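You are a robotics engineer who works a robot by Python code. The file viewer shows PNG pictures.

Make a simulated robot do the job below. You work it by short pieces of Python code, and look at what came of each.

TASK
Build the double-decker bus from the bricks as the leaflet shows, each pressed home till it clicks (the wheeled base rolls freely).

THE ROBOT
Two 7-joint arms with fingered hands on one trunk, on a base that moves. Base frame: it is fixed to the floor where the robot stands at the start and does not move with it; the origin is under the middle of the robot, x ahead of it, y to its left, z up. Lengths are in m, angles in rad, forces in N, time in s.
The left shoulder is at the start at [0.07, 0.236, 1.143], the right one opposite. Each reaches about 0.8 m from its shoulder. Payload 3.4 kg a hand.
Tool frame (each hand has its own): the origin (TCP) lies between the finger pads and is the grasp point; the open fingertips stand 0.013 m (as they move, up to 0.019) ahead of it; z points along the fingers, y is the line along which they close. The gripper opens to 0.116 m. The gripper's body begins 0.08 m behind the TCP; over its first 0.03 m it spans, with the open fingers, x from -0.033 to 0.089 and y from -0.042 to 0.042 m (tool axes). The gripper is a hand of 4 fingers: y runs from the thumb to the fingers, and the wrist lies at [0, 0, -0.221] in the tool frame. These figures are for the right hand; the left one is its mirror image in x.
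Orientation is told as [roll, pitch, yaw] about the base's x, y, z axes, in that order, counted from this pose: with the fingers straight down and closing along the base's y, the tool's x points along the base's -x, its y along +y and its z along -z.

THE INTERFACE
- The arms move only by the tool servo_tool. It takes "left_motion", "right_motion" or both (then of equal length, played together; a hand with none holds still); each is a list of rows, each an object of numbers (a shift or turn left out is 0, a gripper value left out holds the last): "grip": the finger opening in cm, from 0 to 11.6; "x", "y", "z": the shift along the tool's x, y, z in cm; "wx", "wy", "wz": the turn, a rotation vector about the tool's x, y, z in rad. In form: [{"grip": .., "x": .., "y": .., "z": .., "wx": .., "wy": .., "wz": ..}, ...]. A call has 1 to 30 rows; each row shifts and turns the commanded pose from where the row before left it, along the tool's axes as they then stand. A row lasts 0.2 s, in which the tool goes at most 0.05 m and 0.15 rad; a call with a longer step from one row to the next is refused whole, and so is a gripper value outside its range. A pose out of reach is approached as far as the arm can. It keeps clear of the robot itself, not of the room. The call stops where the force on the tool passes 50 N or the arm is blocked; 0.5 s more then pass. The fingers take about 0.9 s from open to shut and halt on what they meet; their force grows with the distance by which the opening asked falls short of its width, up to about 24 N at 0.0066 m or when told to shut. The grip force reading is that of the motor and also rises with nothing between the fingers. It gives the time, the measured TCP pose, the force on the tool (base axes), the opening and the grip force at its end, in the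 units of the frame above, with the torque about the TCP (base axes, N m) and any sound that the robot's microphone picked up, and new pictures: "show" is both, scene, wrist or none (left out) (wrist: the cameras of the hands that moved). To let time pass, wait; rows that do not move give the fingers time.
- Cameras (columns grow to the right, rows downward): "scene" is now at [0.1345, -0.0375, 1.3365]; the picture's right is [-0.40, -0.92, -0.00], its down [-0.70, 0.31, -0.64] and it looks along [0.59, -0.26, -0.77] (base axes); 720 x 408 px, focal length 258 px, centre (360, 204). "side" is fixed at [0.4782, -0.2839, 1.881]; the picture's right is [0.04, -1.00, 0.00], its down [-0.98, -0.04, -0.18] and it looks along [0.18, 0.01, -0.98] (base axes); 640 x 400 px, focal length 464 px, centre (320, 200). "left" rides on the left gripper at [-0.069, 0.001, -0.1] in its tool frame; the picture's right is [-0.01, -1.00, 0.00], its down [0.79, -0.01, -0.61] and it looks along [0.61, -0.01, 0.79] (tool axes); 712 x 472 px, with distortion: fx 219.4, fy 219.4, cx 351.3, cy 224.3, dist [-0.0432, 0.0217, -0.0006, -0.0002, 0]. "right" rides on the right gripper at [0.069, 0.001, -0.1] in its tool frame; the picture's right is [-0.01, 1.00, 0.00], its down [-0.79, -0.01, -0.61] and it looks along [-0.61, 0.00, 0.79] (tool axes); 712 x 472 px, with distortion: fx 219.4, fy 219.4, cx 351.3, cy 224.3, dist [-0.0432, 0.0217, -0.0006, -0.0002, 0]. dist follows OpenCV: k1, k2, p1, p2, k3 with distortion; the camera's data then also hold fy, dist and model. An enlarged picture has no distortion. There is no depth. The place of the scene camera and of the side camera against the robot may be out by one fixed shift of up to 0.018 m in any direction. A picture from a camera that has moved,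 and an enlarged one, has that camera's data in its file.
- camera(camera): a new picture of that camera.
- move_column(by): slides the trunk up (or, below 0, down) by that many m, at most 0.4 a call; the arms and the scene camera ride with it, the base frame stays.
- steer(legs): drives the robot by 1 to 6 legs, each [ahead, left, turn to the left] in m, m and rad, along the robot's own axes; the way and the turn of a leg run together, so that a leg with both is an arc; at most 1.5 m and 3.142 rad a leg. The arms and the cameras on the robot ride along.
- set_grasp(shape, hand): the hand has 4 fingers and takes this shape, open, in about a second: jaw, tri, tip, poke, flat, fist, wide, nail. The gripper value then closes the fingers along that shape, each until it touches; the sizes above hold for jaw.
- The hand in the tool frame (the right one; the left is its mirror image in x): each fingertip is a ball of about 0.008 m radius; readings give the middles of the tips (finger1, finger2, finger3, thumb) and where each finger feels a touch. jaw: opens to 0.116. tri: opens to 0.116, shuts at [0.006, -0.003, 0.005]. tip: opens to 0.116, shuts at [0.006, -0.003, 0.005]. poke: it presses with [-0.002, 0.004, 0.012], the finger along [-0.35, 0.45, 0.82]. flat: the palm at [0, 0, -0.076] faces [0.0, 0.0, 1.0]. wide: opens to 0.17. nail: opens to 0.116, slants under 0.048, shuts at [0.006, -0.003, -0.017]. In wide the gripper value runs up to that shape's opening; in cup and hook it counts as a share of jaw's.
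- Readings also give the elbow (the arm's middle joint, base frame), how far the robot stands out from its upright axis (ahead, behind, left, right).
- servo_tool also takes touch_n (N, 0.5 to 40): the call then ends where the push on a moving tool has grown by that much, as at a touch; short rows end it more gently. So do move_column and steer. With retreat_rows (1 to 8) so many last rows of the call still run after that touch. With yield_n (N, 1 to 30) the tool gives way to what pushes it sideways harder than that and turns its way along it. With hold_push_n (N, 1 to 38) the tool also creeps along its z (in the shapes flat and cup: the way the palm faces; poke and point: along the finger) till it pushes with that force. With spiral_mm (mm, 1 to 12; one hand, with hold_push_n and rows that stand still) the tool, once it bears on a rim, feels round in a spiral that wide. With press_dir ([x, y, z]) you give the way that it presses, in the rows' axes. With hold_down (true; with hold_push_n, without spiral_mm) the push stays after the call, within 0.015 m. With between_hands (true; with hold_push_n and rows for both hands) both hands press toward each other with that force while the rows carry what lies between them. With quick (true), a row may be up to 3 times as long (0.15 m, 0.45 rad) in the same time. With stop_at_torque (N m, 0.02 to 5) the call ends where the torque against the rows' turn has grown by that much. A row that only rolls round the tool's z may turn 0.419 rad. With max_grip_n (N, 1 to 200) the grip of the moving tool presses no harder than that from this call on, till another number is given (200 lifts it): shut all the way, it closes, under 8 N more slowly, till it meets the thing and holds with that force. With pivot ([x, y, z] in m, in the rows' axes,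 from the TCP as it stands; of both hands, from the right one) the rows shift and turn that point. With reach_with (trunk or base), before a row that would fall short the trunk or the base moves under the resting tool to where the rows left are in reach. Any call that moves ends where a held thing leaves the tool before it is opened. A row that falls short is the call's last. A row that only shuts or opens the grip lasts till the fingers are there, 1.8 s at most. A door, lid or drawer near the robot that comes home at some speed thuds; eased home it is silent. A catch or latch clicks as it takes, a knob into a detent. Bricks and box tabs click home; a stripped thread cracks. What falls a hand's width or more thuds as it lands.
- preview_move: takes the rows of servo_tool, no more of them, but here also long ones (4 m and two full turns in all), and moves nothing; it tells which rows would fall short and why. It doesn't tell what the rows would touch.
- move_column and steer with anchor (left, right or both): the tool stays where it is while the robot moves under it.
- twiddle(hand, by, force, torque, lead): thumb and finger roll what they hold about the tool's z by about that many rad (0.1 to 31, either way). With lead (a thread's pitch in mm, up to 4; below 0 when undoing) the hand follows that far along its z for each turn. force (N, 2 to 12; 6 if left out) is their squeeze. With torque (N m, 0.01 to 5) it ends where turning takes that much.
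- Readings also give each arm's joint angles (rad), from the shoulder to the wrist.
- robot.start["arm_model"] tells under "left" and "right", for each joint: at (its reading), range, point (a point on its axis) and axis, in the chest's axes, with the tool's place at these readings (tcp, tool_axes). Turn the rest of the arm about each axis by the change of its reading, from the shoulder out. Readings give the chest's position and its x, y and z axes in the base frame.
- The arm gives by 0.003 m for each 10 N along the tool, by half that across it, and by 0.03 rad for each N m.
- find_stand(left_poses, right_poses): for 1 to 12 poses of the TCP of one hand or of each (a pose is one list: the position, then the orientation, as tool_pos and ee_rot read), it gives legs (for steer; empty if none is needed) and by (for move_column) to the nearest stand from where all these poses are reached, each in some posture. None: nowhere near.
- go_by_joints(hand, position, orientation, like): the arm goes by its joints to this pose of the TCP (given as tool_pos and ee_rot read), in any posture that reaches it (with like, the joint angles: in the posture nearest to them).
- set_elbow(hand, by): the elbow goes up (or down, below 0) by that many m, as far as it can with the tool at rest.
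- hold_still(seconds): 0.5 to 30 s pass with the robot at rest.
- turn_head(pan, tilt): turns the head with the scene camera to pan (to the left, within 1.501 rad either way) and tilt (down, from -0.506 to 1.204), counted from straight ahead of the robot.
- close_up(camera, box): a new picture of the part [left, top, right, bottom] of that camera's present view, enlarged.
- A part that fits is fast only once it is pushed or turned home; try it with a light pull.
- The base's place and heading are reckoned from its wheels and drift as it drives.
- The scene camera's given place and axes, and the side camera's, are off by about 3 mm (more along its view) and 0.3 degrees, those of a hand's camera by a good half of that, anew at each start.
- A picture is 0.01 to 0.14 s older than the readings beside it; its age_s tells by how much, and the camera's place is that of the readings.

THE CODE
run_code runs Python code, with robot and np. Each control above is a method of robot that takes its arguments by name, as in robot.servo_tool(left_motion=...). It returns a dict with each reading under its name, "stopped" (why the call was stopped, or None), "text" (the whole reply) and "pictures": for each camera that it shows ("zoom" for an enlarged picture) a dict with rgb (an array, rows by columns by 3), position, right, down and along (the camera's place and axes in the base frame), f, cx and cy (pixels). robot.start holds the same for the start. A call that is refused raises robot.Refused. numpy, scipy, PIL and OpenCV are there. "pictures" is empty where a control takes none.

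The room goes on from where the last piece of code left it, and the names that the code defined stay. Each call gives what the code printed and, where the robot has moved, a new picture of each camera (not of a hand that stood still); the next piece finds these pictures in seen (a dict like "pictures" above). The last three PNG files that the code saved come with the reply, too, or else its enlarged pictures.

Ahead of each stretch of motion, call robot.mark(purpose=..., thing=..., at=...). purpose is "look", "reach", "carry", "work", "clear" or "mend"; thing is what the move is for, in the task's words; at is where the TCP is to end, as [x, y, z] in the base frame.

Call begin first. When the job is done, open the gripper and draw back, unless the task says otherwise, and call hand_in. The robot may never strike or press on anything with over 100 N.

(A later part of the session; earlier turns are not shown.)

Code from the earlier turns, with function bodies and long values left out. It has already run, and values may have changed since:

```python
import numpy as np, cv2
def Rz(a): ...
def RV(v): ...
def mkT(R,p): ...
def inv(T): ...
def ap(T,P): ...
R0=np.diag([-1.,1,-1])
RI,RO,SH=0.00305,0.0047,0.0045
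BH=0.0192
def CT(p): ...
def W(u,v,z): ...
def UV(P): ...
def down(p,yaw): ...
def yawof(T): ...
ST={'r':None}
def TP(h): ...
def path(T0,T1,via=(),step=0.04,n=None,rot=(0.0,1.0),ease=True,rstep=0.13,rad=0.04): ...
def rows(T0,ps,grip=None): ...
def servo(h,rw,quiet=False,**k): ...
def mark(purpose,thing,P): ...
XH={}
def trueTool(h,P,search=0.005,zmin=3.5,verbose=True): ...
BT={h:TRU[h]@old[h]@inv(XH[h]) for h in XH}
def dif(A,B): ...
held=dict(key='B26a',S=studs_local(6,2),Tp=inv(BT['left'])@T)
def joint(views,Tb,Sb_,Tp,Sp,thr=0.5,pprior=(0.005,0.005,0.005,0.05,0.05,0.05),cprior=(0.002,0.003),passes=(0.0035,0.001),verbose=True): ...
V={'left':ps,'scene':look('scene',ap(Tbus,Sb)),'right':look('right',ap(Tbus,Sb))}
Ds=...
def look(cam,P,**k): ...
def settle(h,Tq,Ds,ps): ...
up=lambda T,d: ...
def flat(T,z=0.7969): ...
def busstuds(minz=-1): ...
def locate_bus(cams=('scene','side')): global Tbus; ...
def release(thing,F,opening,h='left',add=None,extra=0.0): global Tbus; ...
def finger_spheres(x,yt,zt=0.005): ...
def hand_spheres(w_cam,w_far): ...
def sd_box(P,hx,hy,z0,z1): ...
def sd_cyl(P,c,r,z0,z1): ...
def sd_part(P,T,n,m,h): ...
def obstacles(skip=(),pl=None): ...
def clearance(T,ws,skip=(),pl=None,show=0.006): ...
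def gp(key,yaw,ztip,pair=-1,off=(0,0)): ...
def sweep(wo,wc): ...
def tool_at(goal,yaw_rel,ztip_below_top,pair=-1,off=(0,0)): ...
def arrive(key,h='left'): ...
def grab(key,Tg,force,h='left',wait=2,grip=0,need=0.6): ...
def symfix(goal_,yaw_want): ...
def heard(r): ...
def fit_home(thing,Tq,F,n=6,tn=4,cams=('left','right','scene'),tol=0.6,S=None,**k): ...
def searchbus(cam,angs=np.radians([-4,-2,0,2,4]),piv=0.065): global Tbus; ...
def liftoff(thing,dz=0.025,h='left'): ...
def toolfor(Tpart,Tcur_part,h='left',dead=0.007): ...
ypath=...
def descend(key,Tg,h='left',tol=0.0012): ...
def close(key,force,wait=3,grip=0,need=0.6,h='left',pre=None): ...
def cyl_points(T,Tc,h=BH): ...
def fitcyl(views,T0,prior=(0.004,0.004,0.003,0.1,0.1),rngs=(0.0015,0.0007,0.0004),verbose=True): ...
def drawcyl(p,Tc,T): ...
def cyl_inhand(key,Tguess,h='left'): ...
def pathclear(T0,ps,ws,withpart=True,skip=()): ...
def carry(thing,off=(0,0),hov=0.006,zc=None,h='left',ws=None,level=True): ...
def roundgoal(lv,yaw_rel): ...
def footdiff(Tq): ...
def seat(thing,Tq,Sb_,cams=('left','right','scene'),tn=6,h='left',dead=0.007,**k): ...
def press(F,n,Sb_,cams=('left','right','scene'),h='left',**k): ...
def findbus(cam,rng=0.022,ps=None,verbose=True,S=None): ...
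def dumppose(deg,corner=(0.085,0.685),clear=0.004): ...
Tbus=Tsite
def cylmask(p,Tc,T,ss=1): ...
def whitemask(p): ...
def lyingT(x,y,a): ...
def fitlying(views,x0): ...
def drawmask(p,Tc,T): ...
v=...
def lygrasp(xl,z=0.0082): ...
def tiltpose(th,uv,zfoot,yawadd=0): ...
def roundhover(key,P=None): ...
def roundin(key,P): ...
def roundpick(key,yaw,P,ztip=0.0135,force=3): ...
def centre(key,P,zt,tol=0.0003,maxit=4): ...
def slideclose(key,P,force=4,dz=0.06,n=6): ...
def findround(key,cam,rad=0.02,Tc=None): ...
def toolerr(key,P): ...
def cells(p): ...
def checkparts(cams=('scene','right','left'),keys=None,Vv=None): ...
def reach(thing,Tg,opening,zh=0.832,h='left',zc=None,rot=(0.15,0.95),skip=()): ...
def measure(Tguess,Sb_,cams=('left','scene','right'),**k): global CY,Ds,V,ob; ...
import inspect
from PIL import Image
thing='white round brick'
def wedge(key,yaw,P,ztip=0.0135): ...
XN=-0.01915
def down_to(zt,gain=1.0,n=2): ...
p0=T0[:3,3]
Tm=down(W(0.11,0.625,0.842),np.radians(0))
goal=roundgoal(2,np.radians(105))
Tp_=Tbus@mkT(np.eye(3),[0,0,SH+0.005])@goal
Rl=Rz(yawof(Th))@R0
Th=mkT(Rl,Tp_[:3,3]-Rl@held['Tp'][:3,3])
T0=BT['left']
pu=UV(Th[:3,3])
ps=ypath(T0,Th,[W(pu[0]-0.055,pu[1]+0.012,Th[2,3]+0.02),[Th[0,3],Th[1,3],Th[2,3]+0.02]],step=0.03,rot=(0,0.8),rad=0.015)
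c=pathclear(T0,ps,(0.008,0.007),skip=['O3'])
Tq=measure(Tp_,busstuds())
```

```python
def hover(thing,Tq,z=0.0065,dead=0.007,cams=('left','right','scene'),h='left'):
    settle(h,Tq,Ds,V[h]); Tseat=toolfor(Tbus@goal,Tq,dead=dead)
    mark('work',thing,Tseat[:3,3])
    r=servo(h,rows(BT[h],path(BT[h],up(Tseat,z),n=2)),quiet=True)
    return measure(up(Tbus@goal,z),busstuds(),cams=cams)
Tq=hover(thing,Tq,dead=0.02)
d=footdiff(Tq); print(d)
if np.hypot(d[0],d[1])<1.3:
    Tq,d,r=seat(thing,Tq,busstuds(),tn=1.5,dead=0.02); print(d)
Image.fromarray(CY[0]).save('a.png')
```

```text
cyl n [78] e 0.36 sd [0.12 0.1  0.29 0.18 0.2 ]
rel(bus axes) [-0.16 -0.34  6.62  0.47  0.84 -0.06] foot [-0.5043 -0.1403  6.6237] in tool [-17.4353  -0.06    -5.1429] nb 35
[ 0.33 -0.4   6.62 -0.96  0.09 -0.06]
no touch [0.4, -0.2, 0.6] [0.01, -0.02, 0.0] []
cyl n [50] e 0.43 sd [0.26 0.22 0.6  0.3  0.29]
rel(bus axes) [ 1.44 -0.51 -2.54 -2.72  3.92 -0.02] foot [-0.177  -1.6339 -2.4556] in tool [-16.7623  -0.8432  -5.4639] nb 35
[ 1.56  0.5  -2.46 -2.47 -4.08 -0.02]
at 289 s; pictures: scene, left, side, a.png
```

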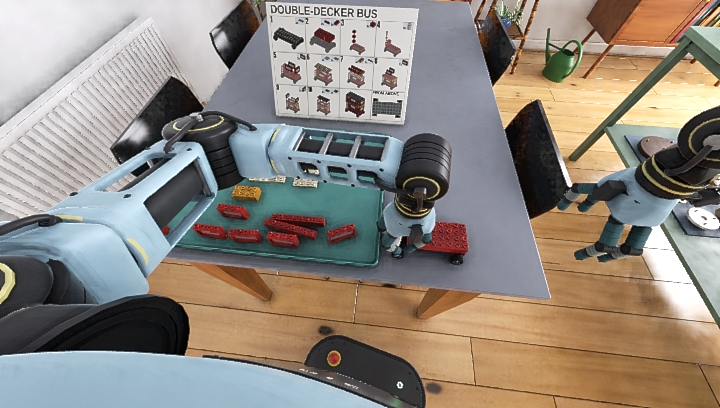

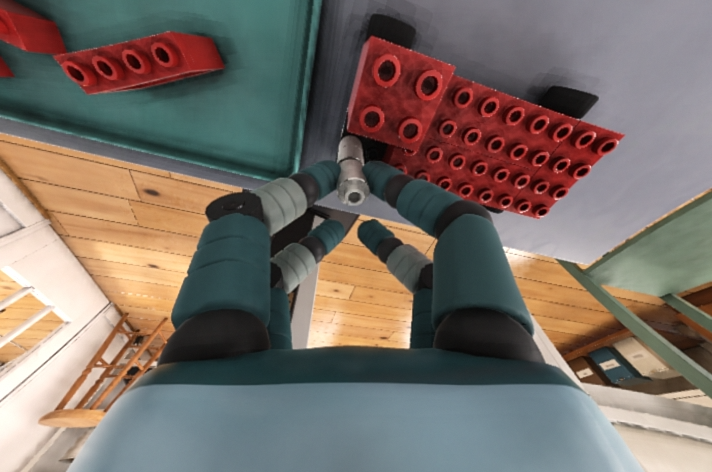

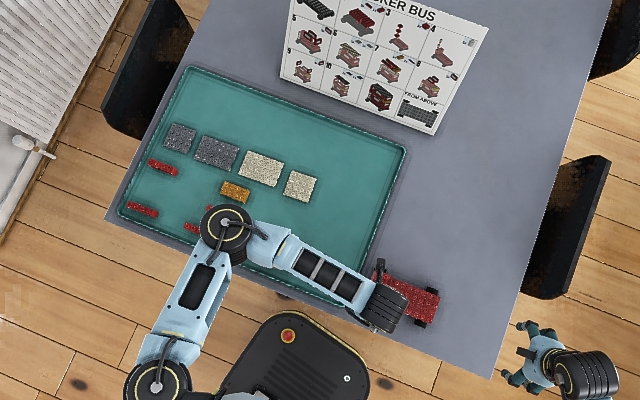

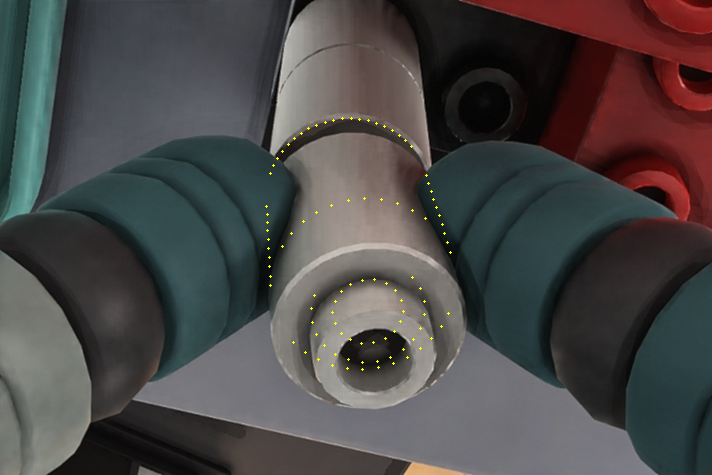

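```python
Tc=Ds['left']@CT(V['left'][0]); Tg_=Tbus@goal
B=mkT(np.eye(3),[0,0,-SH-BH])
p=look('left',ap(inv(Ds['left'])@up(Tg_,0.003),[[0,0,0],[0,0,-0.024]]),tiles=False)[0]
res=[]
for ax in (0,0.08,0.16):
  for ay in (0,0.08):
    for z in (0.003,0.0045):
        foot=Tg_@B; T0=mkT(Tbus[:3,:3]@RV([ax,ay,0]),foot[:3,3]+[0,0,z])@inv(B)
        Tq_,n,e=fitcyl([(p,Tc)],T0,prior=(0.002,0.002,0.001,0.1,0.1))
        res.append((sum(n),e,Tq_))
res.sort(key=lambda x:-x[0]+10*x[1]); Tq=res[0][2]
Image.fromarray(drawcyl(p,Tc,Tq)).save('a.png')
v=Tc[:3,3]-Tq[:3,3]; Tq=mkT(np.eye(3),v/np.linalg.norm(v)*0.0007)@Tq
print('top',(Tq[:3,3]-Tg_[:3,3])@Tbus[:3,:3]*1000,'foot',((Tq@B)[:3,3]-(Tg_@B)[:3,3])@Tbus[:3,:3]*1000,'axis',Tq[:3,2]@Tbus[:3,:3],'in tool',(XH['left']@inv(Tc)@Tq)[:3,3]*1000)
Ttool=Tc@inv(XH['left']); print('pinch mid rel',(ap(Ttool,[XN,0,0.005])-Tg_[:3,3])@Tbus[:3,:3]*1000)
ps=look('scene',ap(Tg_,[[0,0,0],[0,0,-0.04]]),tiles=False); Image.fromarray(ps[0]['rgb']).save('b.png')
print(ST['r']['left_fingertips'])
```

```text
cyl n [56] e 0.65 sd [0.1  0.28 0.46 0.37 0.28]
Traceback (most recent call last):
  File "code129", line 10, in <module>
    res.append((sum(n),e,Tq_))
                ~~~^^^
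TypeError: 'int' object is not iterable
at 289 s; pictures: 1488_zoom.png
```

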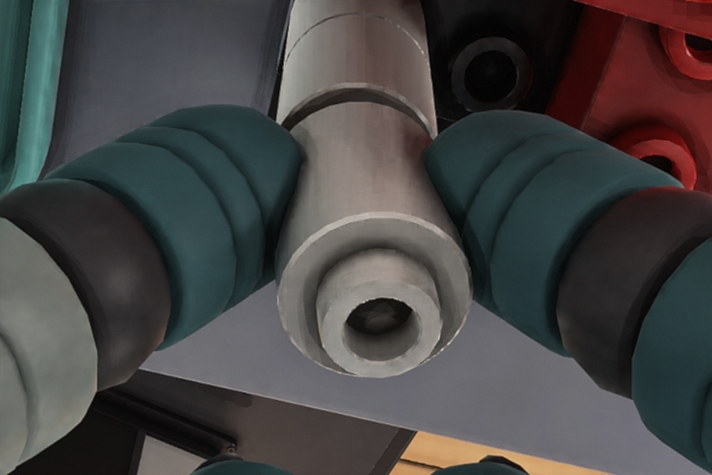

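```python
import io,contextlib
def cylmulti(zs=(0.003,0.0045),axs=(-0.08,0,0.08,0.16),ays=(-0.05,0.03,0.1),zl=0.003):
    Tc=Ds['left']@CT(V['left'][0]); Tg_=Tbus@goal
    B=mkT(np.eye(3),[0,0,-SH-BH])
    p=look('left',ap(inv(Ds['left'])@up(Tg_,zl),[[0,0,0],[0,0,-0.024]]),tiles=False)[0]
    res=[]
    for ax in axs:
      for ay in ays:
        for z in zs:
            foot=Tg_@B; T0=mkT(Tbus[:3,:3]@RV([ax,ay,0]),foot[:3,3]+[0,0,z])@inv(B)
            with contextlib.redirect_stdout(io.StringIO()):
                Tq_,n,e=fitcyl([(p,Tc)],T0,prior=(0.002,0.002,0.001,0.1,0.1))
            res.append((n,e,Tq_))
    res.sort(key=lambda x:-x[0]+30*x[1]); Tq=res[0][2]; print([(r_[0],round(r_[1],2)) for r_ in res[:5]])
    Image.fromarray(drawcyl(p,Tc,Tq)).save('a.png')
    v=Tc[:3,3]-Tq[:3,3]; Tq=mkT(np.eye(3),v/np.linalg.norm(v)*0.0007)@Tq
    print('top',(Tq[:3,3]-Tg_[:3,3])@Tbus[:3,:3]*1000,'foot',((Tq@B)[:3,3]-(Tg_@B)[:3,3])@Tbus[:3,:3]*1000,'axis',Tq[:3,2]@Tbus[:3,:3],'in tool',(XH['left']@inv(Tc)@Tq)[:3,3]*1000)
    Ttool=Tc@inv(XH['left']); print('pinch mid rel',(ap(Ttool,[XN,0,0.005])-Tg_[:3,3])@Tbus[:3,:3]*1000)
    return Tq
Tq=cylmulti()
ps=look('scene',ap(Tbus@goal,[[0,0,0],[0,0,-0.04]]),tiles=False); Image.fromarray(ps[0]['rgb']).save('b.png')
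print(ST['r']['left_fingertips'])
```

```text
[(84, np.float64(0.36)), (83, np.float64(0.4)), (83, np.float64(0.4)), (82, np.float64(0.37)), (83, np.float64(0.41))]
top [ 2.1046 -1.0104  4.0518] foot [-0.4296 -0.0997  4.2053] axis [ 0.1069 -0.0384  0.9935] in tool [-16.113   -1.3215 -12.0565]
pinch mid rel [ -0.043    1.5757 -12.9949]
[[-0.019, 0.0116, 0.0053], [0.0193, 0.0118, 0.0048], [0.0187, -0.0121, 0.0054], [-0.0178, -0.0119, 0.0045]]
at 289 s; pictures: a.png, b.png
```

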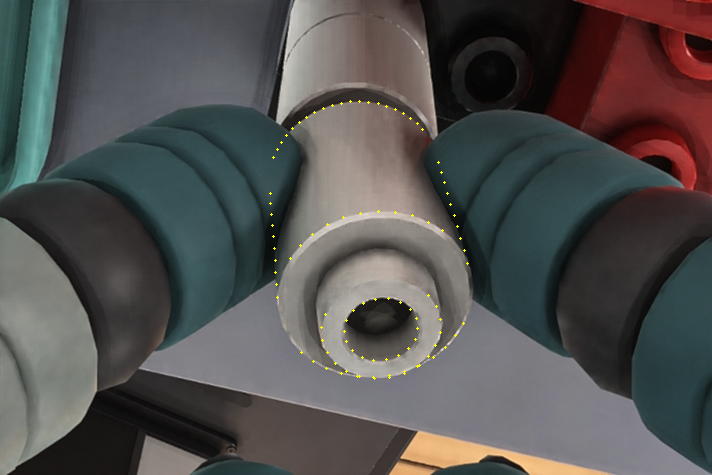

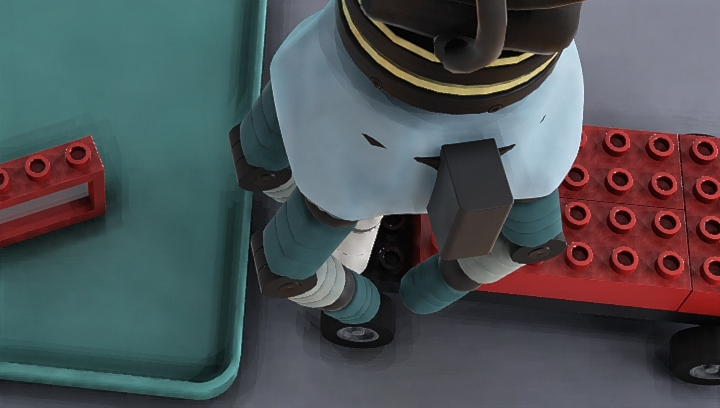

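```python
BT['left']=Ds['left']@CT(V['left'][0])@inv(XH['left'])
print(clearance(BT['left'],[(0.03,0.03)],skip=['O3']))
mark('work',thing,up(BT['left'],0.02)[:3,3])
r=servo('left',[dict(grip=2.6)])
print(r['left_fingertips'],heard(r))
V={c:look(c,ap(Tbus,busstuds())) for c in ('left','scene')}
_,Ds,ob=joint(V,Tbus,busstuds(),Tbus@goal,None,verbose=False)
Tq=cylmulti()
```

```text
{}
left t=289.3 uvz [0.2232 0.5566 0.8457] rp [0.    0.003] yaw -4.96 F [0.5, -0.6, -0.1] M [0.02, -0.01, -0.02] w 0.0275 g 0.2 | left joints allow a turn about the tool's z of: [3.316, -2.793]
[[-0.0189, 0.0223, 0.0042], [0.0189, 0.0206, 0.0047], [0.0188, -0.0212, 0.0049], [-0.0172, -0.0219, 0.005]] []
[(98, np.float64(0.37)), (98, np.float64(0.38)), (97, np.float64(0.35)), (98, np.float64(0.39)), (98, np.float64(0.39))]
top [ 2.1562 -0.895   4.3494] foot [-0.3255  0.0144  4.4973] axis [ 0.1047 -0.0384  0.9938] in tool [-16.4736  -1.615  -13.0274]
pinch mid rel [ -0.181    1.267  -13.6678]
at 289 s; pictures: scene, left, side, a.png
```

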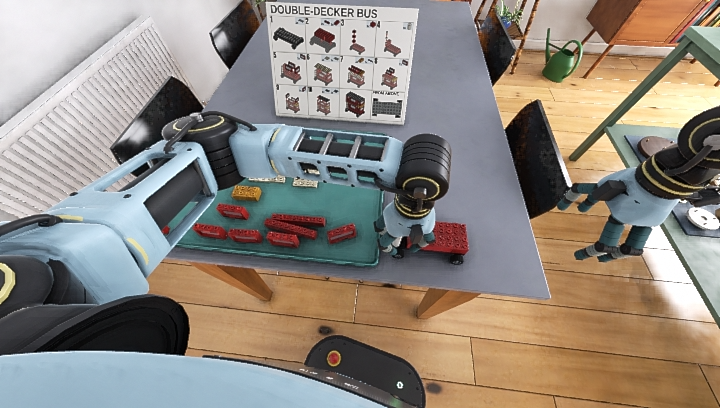

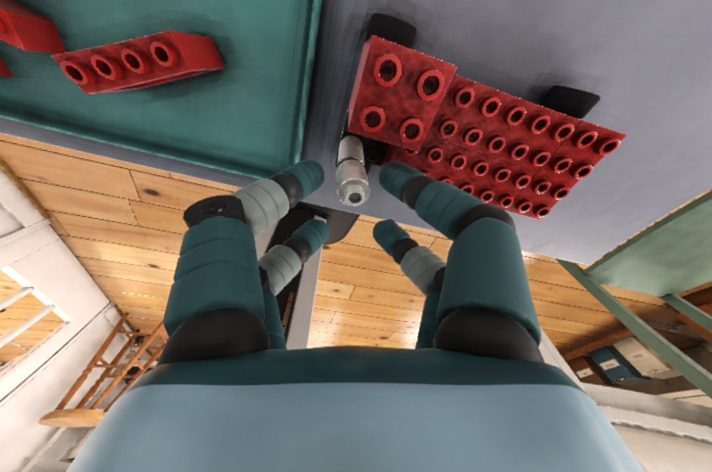

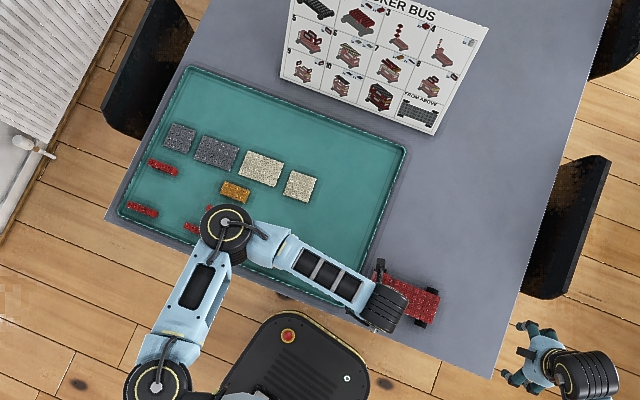

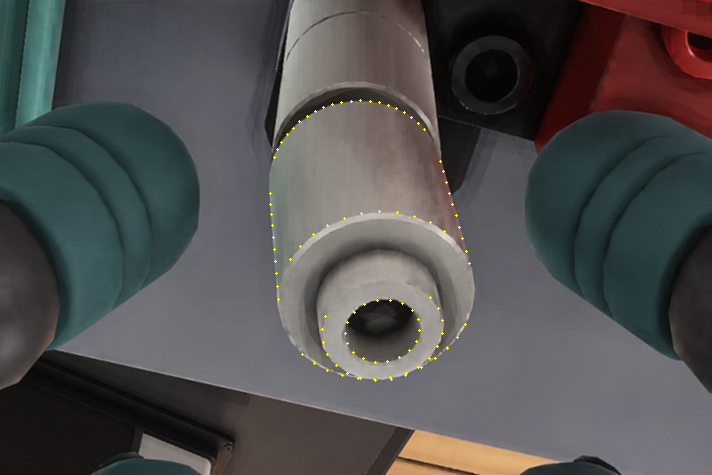

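```python
print({c:dif(Tbus,inv(Ds[c])@Tbus) for c in Ds if c=='scene'})
BT['left']=Ds['left']@CT(V['left'][0])@inv(XH['left'])
Tg_=Tbus@goal
def pairat(du,dv,dz):
    R=Rz(yawof(BT['left']))@R0
    return mkT(R,Tg_[:3,3]+Tbus[:3,:3]@[du,dv,dz]-R@[XN,0,0.005])
T0=BT['left']; T1=pairat(0.003,-0.0003,0.019)
ps=[up(T0,0.008),up(T0,0.020),up(T0,0.030),T1]
r=servo('left',rows(T0,ps)+[dict(grip=0),{}],max_grip_n=12); BT['left']=T1
print(r['left_fingertips'])
def remeasure(**k):
    global V,Ds,ob
    V={c:look(c,ap(Tbus,busstuds())) for c in ('left','scene')}
    _,Ds,ob=joint(V,Tbus,busstuds(),Tbus@goal,None,verbose=False)
    BT['left']=Ds['left']@CT(V['left'][0])@inv(XH['left'])
    print({c:dif(Tbus,inv(Ds[c])@Tbus) for c in Ds if c=='scene'})
    return cylmulti(**k)
Tq=remeasure()
```

```text
{'scene': array([-0.15, -0.31, -0.2 , -0.15, -0.01,  0.02])}
left t=292.3 uvz [0.2261 0.5551 0.878 ] rp [-0.009  0.004] yaw -4.84 F [0.5, 0.6, 0.4] M [-0.02, 0.03, 0.0] w 0.0 g 12.2 | left joints allow a turn about the tool's z of: [3.316, -2.618]
[[-0.019, 0.0049, 0.0053], [0.0188, 0.0055, 0.0035], [0.0191, -0.0048, 0.0038], [-0.0182, -0.0046, 0.0036]]
{'scene': array([-0.  , -0.09, -0.38, -0.15,  0.04, -0.04])}
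[(63, np.float64(0.5)), (54, np.float64(0.2)), (56, np.float64(0.27)), (54, np.float64(0.23)), (54, np.float64(0.24))]
top [-0.4722  3.5107  6.2919] foot [-0.2156  0.2457  6.5192] axis [-0.0108  0.1378  0.9904] in tool [-24.0067   1.8725  18.1494]
pinch mid rel [ 2.5425 -0.6938 19.4537]
at 292 s; pictures: scene, left, side, a.png
```

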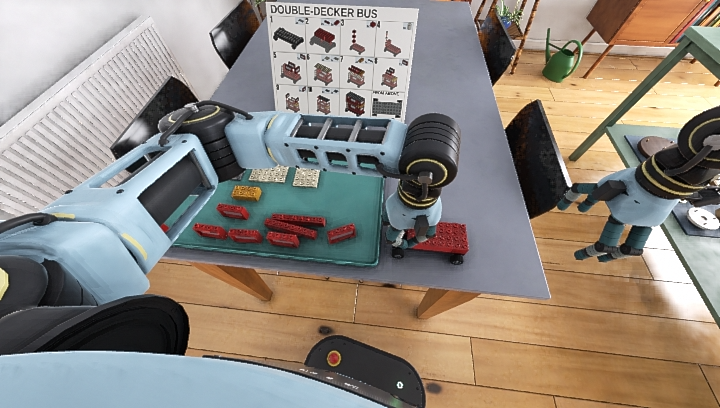

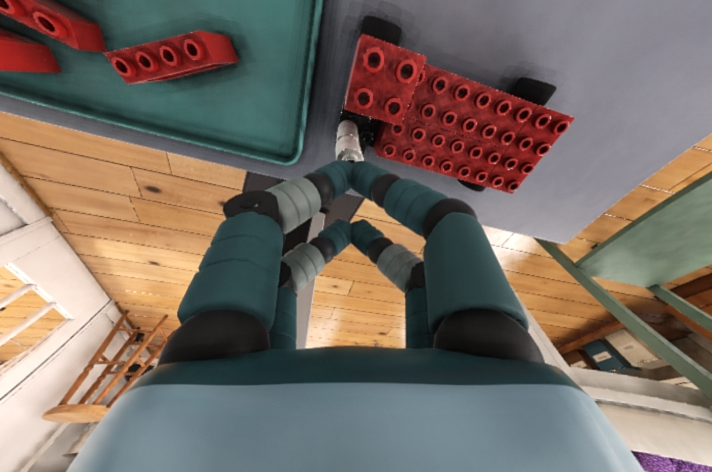

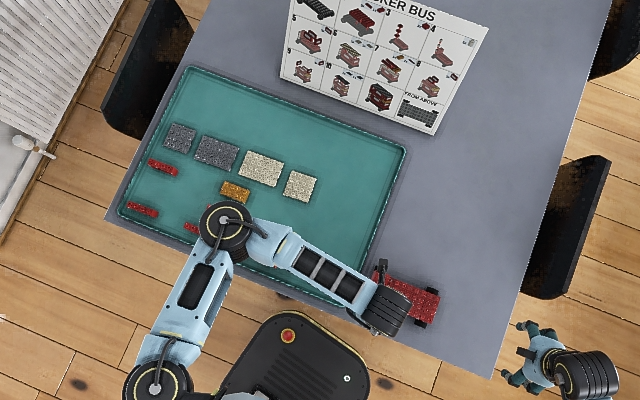

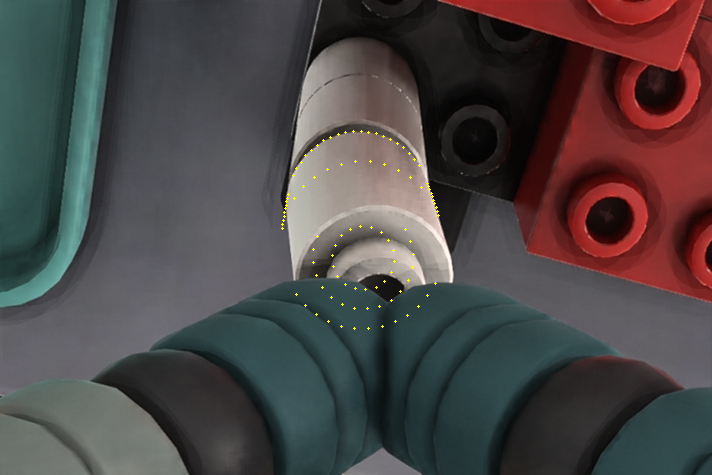

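```python
T0=BT['left']
ps=[pairat(0.0006,-0.0004,z) for z in (0.0165,0.0145,0.013,0.0115,0.010,0.0085,0.007,0.0055)]
r=servo('left',rows(T0,ps),touch_n=2.0); print(r['stopped'],heard(r))
Tq=remeasure(zs=(0.002,0.004),axs=(0,0.04),ays=(0,0.05,0.1))
ps=look('left',ap(inv(Ds['left'])@up(Tbus@goal,0.0),[[0,0,0],[0,0,-0.03]]),tiles=False); Image.fromarray(ps[0]['rgb']).save('b.png')
```

```text
left t=294.3 uvz [0.224  0.5562 0.8691] rp [-0.009  0.002] yaw -4.84 F [-0.5, -0.6, 0.6] M [-0.02, -0.01, -0.02] w 0.0 g 8.7 | left joints allow a turn about the tool's z of: [3.316, -2.618] ; stopped in row 7 (left hand): the force on the tool changed by as much as was asked; the commanded pose now lies on the row's line, as far along as the tool got
stopped in row 7 (left hand): the force on the tool changed by as much as was asked; the commanded pose now lies on the row's line, as far along as the tool got []
{'scene': array([-0.98, -0.17, -0.27, -0.16,  0.04, -0.03])}
[(48, np.float64(0.31)), (45, np.float64(0.23)), (45, np.float64(0.26)), (44, np.float64(0.26)), (44, np.float64(0.29))]
top [ 2.8222 -0.9974  5.812 ] foot [-0.3845  0.677   6.0898] axis [ 0.1353 -0.0707  0.9883] in tool [-18.8131  -0.2013   9.7151]
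pinch mid rel [ 2.523  -0.7248 10.5261]
at 294 s; pictures: scene, left, side, a.png, b.png
```

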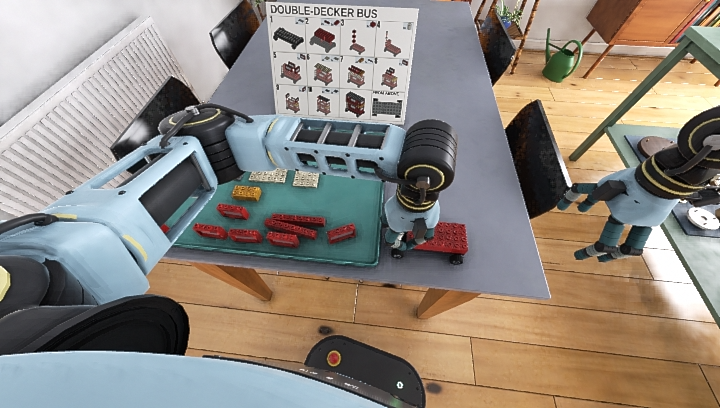

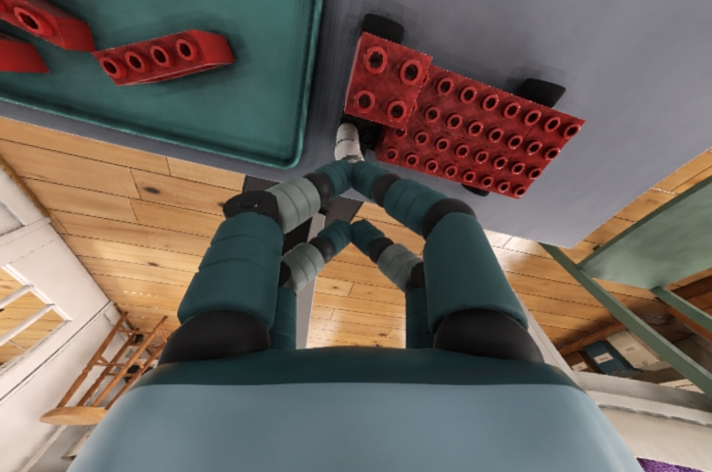

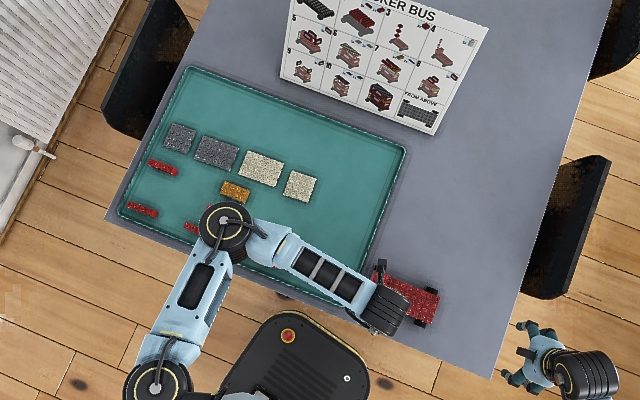

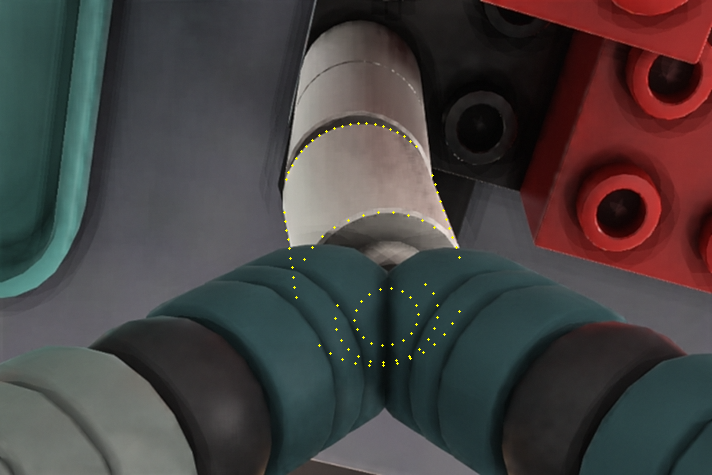

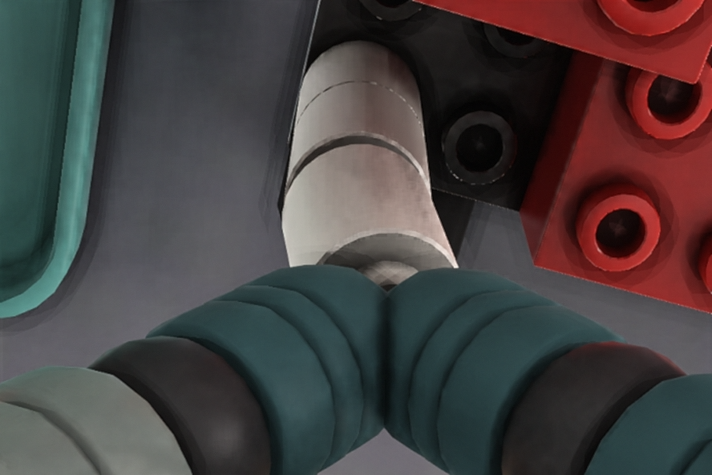

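```python
r=ST['r']
print({k:v for k,v in r.items() if k.startswith('right')})
print(UV(TP('right')[:3,3]),TP('right')[:3,:3].T@np.c_[Tbus[:3,:3]], 'right' in BT, XH.keys())
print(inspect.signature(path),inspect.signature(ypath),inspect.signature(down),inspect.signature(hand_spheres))
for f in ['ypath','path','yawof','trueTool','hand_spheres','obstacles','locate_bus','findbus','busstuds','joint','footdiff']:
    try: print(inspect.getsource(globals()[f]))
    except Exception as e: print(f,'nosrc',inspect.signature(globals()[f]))
```

```text
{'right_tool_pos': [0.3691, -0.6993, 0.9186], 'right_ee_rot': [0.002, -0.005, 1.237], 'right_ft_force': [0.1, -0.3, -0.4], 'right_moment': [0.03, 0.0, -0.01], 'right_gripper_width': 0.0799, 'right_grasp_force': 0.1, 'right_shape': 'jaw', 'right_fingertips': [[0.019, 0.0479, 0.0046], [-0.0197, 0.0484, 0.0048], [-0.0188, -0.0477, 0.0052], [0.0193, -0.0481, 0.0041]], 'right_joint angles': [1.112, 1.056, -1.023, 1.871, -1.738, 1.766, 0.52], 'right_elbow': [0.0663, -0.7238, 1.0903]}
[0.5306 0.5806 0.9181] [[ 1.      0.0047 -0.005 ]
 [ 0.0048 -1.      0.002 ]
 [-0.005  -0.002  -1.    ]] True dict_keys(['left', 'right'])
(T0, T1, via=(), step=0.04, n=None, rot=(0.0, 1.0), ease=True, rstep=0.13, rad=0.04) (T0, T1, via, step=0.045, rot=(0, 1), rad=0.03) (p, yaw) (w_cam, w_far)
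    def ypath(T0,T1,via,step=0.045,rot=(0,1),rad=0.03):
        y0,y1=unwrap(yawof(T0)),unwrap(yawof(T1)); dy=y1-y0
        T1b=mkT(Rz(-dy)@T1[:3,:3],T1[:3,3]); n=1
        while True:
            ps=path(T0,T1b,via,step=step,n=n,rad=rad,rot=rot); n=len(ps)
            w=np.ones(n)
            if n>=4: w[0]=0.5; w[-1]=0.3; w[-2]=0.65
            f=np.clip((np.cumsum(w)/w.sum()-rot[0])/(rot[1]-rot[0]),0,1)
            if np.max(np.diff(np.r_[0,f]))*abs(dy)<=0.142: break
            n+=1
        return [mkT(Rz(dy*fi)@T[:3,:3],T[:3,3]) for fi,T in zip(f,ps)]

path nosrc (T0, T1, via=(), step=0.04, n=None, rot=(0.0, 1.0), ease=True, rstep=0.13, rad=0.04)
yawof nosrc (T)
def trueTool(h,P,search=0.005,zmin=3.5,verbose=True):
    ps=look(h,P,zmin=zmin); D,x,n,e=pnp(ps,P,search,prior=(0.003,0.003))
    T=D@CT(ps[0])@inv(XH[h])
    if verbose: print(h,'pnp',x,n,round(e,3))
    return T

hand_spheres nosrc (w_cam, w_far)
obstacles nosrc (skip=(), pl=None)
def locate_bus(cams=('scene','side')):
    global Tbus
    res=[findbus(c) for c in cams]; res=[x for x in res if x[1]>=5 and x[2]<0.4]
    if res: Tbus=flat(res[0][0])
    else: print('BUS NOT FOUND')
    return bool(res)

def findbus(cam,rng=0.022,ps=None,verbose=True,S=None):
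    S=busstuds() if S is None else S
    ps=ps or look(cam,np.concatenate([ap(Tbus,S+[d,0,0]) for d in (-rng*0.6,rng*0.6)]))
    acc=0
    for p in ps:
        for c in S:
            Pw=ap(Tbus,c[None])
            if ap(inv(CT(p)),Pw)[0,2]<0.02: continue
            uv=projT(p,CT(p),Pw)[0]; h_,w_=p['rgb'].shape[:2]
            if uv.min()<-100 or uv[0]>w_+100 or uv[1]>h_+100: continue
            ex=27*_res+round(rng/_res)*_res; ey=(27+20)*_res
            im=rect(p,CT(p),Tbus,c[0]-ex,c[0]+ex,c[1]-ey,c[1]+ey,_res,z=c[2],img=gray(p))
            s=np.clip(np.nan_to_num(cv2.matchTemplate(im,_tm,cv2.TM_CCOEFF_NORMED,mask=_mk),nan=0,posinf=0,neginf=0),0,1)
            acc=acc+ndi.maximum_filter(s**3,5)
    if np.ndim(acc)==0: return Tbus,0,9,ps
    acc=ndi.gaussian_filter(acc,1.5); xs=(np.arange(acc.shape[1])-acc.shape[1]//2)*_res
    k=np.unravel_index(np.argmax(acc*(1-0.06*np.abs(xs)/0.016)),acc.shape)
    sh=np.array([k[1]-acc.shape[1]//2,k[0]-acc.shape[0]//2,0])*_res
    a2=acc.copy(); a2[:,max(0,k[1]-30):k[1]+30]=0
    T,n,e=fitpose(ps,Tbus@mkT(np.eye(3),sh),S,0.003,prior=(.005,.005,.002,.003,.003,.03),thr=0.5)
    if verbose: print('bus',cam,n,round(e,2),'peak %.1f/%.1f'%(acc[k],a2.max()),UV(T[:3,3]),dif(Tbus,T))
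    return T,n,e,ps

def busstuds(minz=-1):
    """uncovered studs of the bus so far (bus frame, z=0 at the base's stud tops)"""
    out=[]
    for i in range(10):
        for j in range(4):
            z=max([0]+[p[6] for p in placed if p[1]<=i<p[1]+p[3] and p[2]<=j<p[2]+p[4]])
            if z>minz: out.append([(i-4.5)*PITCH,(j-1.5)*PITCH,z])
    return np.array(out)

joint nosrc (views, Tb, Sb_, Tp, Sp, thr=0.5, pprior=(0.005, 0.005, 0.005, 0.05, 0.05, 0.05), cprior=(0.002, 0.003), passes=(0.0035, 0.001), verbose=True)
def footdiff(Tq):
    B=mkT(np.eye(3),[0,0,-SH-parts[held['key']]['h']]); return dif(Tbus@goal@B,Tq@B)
at 294 s; pictures: none, as the robot has not moved
```

```python
locate_bus(('scene',)) if False else None
Tbus=flat(inv(Ds['scene'])@Tbus); print(UV(Tbus[:3,3]))
def holdpose(ui,vj,ztop,dz,tilt=20,yaw_rel=0):
    Rb=Tbus[:3,:3]@Rz(np.radians(yaw_rel)); R=Rb@RV([0,np.radians(tilt),0])@np.diag([1,-1,-1.])
    return mkT(R,ap(Tbus,[ui,vj,ztop+0.008+dz])-R@[0.019,0,0.005])
Th_=holdpose(0.056,0,BH,0.014)
print(UV(Th_[:3,3]),UV(ap(Th_,[0,0,-0.221])),UV(ap(Th_,[-0.019,0,0.005])))
T0=BT['right']; print(dif(T0,TP('right')))
ps=path(T0,Th_,[up(Th_,0.025)[:3,3]],step=0.04,rad=0.02)
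rw=rows(T0,ps,{1:0})
pv=robot.preview_move(right_motion=rw); print(len(rw),pv['text'][:500])
```

```text
[0.2906 0.5973 0.7969]
[0.3304 0.5973 0.8493] [0.406  0.5974 1.057 ] [0.3109 0.5973 0.8511]
[ 0.56 -0.63  1.9  -0.12 -0.29 -0.17]
8 every row is in reach
right fingertips at the last pose, as now bent (base frame): [[0.403, -0.515, 0.839], [0.414, -0.481, 0.852], [0.505, -0.513, 0.852], [0.493, -0.547, 0.84]]
at 294 s; pictures: scene, side
```

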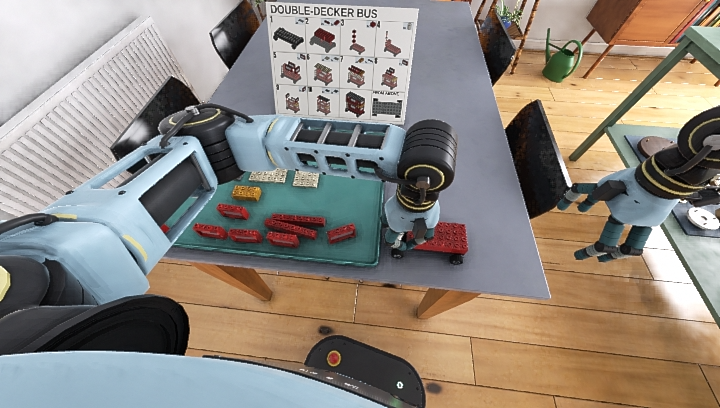

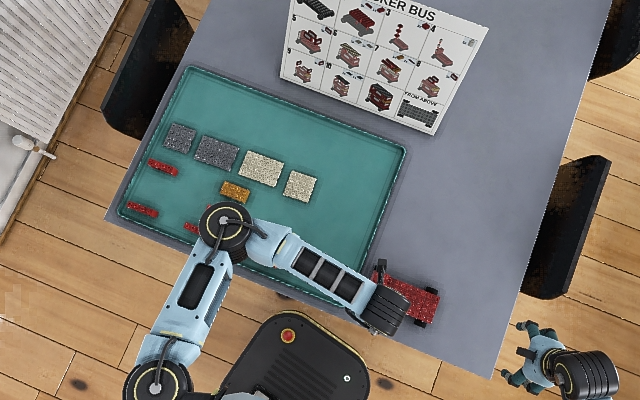

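```python
mark('reach','wheeled base',holdpose(0.056,0,BH,0)[:3,3])
lw=[dict(z=-0.3),dict(z=-0.3)]+[{}]*(len(rw)-2)
r=robot.servo_tool(left_motion=lw,right_motion=rw,max_grip_n=12); ST['r']=r
print(r['stopped'],r['left_ft_force'],r['right_ft_force'],r['right_fingertips'],heard(r))
BT['right']=Th_
print(locate_bus())
S=busstuds(); T=trueTool('right',ap(Tbus,S)); print(dif(Th_,T)); BT['right']=T
Tq=remeasure(zs=(0.003,0.0045),axs=(0,0.04),ays=(0.05,0.1,0.15))
```

```text
None [-0.4, -0.4, 0.2] [0.0, -0.4, -0.3] [[0.0194, 0.009, 0.0053], [-0.0198, 0.0088, 0.005], [-0.0181, -0.0101, 0.0056], [0.0192, -0.0058, 0.0052]] []
bus scene 14 0.15 peak 6.7/6.3 [0.2908 0.5973 0.7967] [ 0.17  0.06 -0.22 -0.18  0.02 -0.06]
bus side 10 0.11 peak 5.4/5.0 [0.2907 0.5968 0.7966] [ 0.06 -0.49 -0.27 -0.08 -0.03  0.12]
True
right pnp [ 0.0003  0.0006 -0.0001 -0.0017 -0.0014 -0.0047] 24 0.179
[-1.19 -0.25 -1.48 -0.09 -0.18  0.03]
{'scene': array([-0.04, -0.01, -0.18, -0.14,  0.03,  0.05])}
[(52, np.float64(0.21)), (50, np.float64(0.2)), (50, np.float64(0.2)), (49, np.float64(0.23)), (45, np.float64(0.15))]
top [ 3.5339 -1.1203  5.1263] foot [-0.4451  0.4882  5.5182] axis [ 0.1679 -0.0679  0.9835] in tool [-18.3438  -2.1571  16.3696]
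pinch mid rel [ 1.2012 -0.8969 16.4876]
at 297 s; pictures: scene, right, left, side, a.png
```

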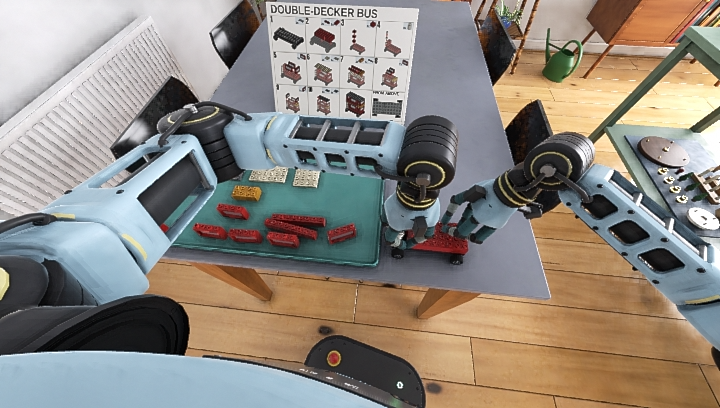

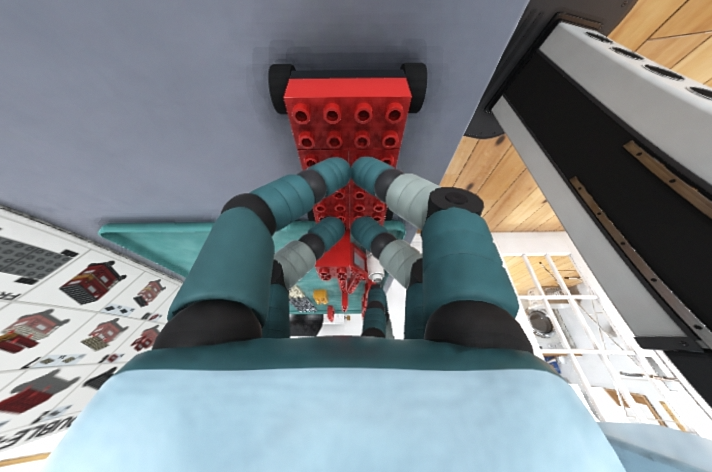

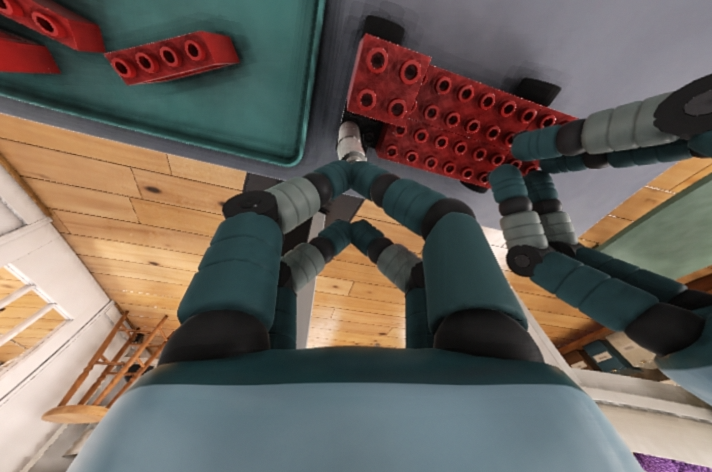

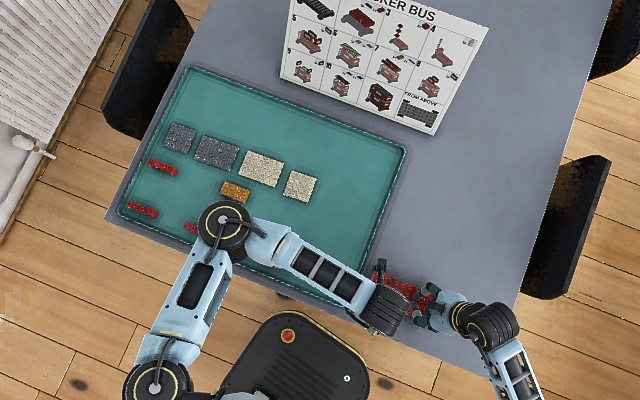

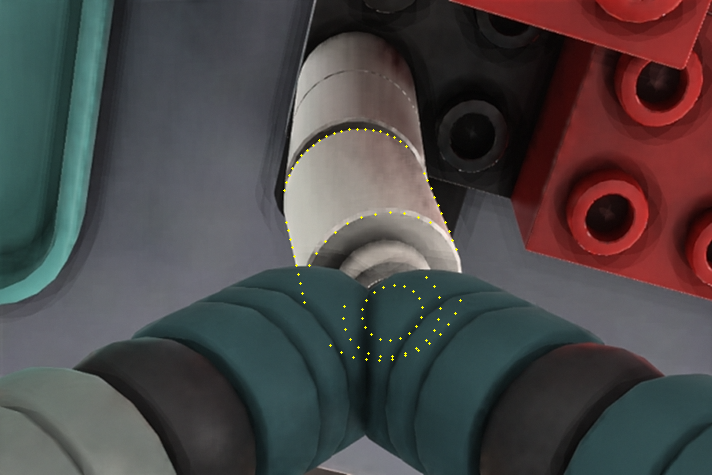

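```python
mark('work','wheeled base',holdpose(0.056,0,BH,0)[:3,3])
ps=[holdpose(0.056,0,BH,d) for d in (0.011,0.007,0.004,0.002,0.0005,-0.001,-0.0025,-0.004,-0.0055)]
r=servo('right',rows(BT['right'],ps),touch_n=3); print(r['right_fingertips'])
pd=(TP('right')[:3,:3].T@[0,0,-1.]).tolist(); print(pd)
r=servo('right',[{}]*3,hold_push_n=5,hold_down=True,press_dir=pd); print(r['text'][-600:])
print(locate_bus())
Tq=remeasure(zs=(0.003,0.0045),axs=(0,0.04),ays=(0.05,0.1,0.15))
```

```text
right t=299.2 uvz [0.3318 0.5988 0.8354] rp [ 0.005 -0.355] yaw 70.27 F [-0.1, -0.1, -0.6] M [0.0, 0.01, -0.03] w 0.0 g 12.4 | right joints allow a turn about the tool's z of: [2.269, -3.665] ; stopped in row 7 (right hand): the force on the tool changed by as much as was asked; the commanded pose now lies on the row's line, as far along as the tool got
[[0.0193, 0.0059, 0.0049], [-0.0185, 0.0047, 0.0043], [-0.0188, -0.0067, 0.0049], [0.0191, -0.0039, 0.0045]]
[0.34759036523578424, -0.0046882129098193, 0.9376347682626569]
right t=300.0 uvz [0.3303 0.5977 0.8354] rp [ 0.003 -0.355] yaw 70.27 F [-0.1, -0.2, 6.4] M [-0.04, 0.09, 0.01] w 0.0 g 12.1 | right joints allow a turn about the tool's z of: [2.269, -3.665]
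pe: jaw
right_fingertips: [[0.0189, 0.0066, 0.0041], [-0.0185, 0.0047, 0.0043], [-0.0188, -0.0067, 0.0049], [0.0191, -0.0039, 0.0045]]
right_joint angles: [0.925, 0.702, -1.1, 1.826, -1.777, 1.459, 0.761]
right_elbow: [0.141, -0.6885, 1.0168]
right joints allow a turn about the tool's z of: [2.269, -3.665]
trunk travel left (down, up): [-0.65, 0.29]
robot x, y, heading: [0.1256, -0.2159, -0.558]
stands out: [0.502, 0.263, 0.372, 0.467]
chest position: [0.1288, -0.2201, 1.1433]
chest axes: [[0.8514, -0.5246, -0.0021], [0.5246, 0.8514, 0.0003], [0.0016, -0.0014, 1.0]]
head pan, tilt: [0.33, 1.0]
bus scene 10 0.12 peak 4.5/4.2 [0.2909 0.5971 0.7971] [ 0.14 -0.22  0.19 -0.08  0.03  0.  ]
bus side 11 0.09 peak 4.5/4.2 [0.291  0.5968 0.7964] [ 0.23 -0.52 -0.49 -0.08 -0.04  0.16]
True
{'scene': array([-0.03, -0.02,  0.2 , -0.08,  0.03,  0.01])}
[(51, np.float64(0.13)), (51, np.float64(0.18)), (53, np.float64(0.27)), (50, np.float64(0.2)), (52, np.float64(0.28))]
top [ 3.6018 -1.206   5.1172] foot [-0.3856  0.4151  5.5114] axis [ 0.1682 -0.0684  0.9834] in tool [-18.5952  -2.7019  16.4212]
pinch mid rel [ 0.8075 -1.3869 16.5283]
at 300 s; pictures: scene, right, side, a.png
```

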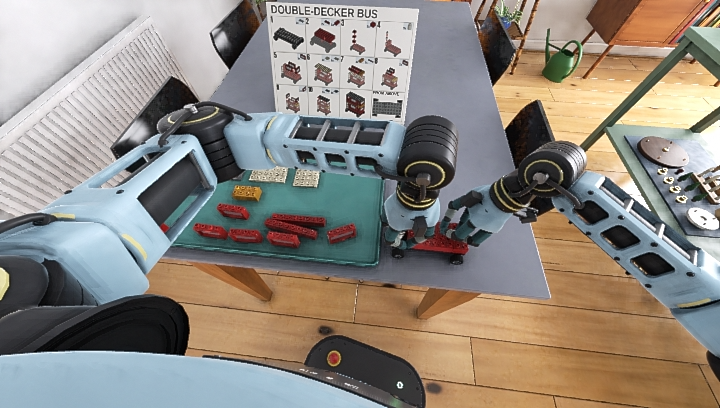

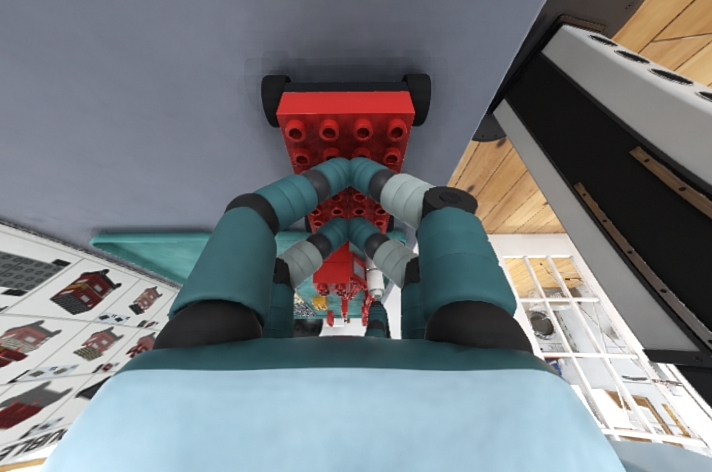

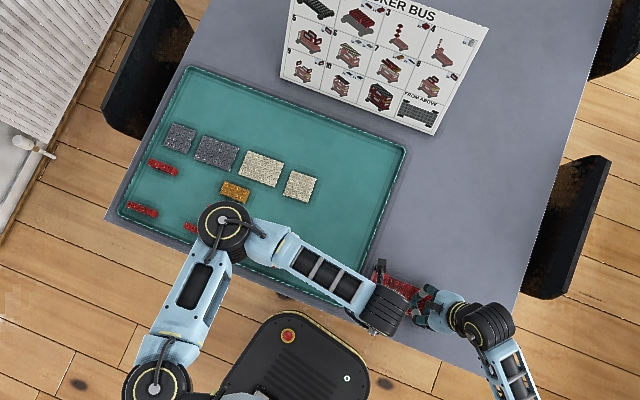

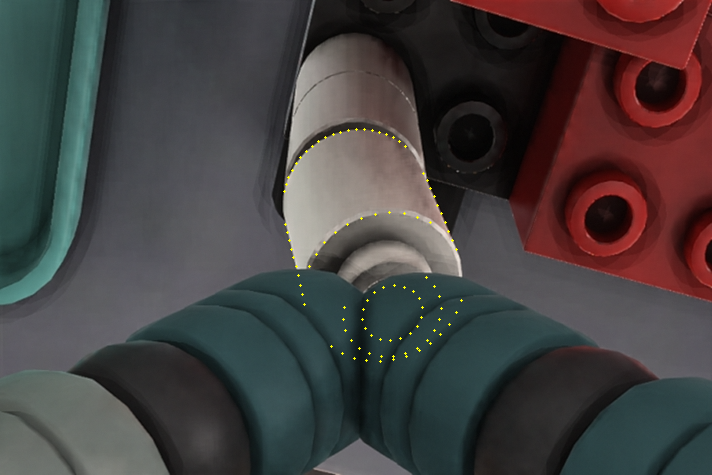

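```python
Tg_=Tbus@goal
mark('work',thing,pairat(0,0,0.006)[:3,3])
T0=BT['left']
ps=[pairat(0.0036,-0.0011,z) for z in (0.015,0.0125,0.011,0.010)]+[pairat(0.0026,-0.0008,0.0096),pairat(0.0014,-0.0004,0.0092),pairat(0.0002,0,0.0088)]
r=servo('left',rows(T0,ps),touch_n=5); print(r['stopped'],heard(r),r['right_ft_force'])
Tq=remeasure(zs=(0.002,0.0045),axs=(0,0.04),ays=(0,0.05,0.1,0.15))
ps=look('left',ap(inv(Ds['left'])@up(Tbus@goal,0.0),[[0,0,0],[0,0,-0.03]]),tiles=False); Image.fromarray(ps[0]['rgb']).save('b.png')
```

```text
left t=302.2 uvz [0.2224 0.5548 0.8682] rp [-0.01   0.002] yaw -4.96 F [-0.3, -0.3, 1.5] M [-0.03, 0.0, 0.01] w 0.0 g 9.1 | left joints allow a turn about the tool's z of: [3.316, -2.618]
None [] [-0.4, 0.9, 3.9]
{'scene': array([ 0.71,  0.03,  0.08, -0.07,  0.04,  0.03])}
[(49, np.float64(0.22)), (48, np.float64(0.19)), (47, np.float64(0.21)), (47, np.float64(0.25)), (46, np.float64(0.22))]
top [ 0.7235 -1.1373  5.3273] foot [-0.2702  0.1846  5.3851] axis [ 0.0419 -0.0558  0.9976] in tool [-18.0276  -0.6139   9.902 ]
pinch mid rel [-0.1642 -0.2254 10.231 ]
at 302 s; pictures: scene, left, side, a.png, b.png
```

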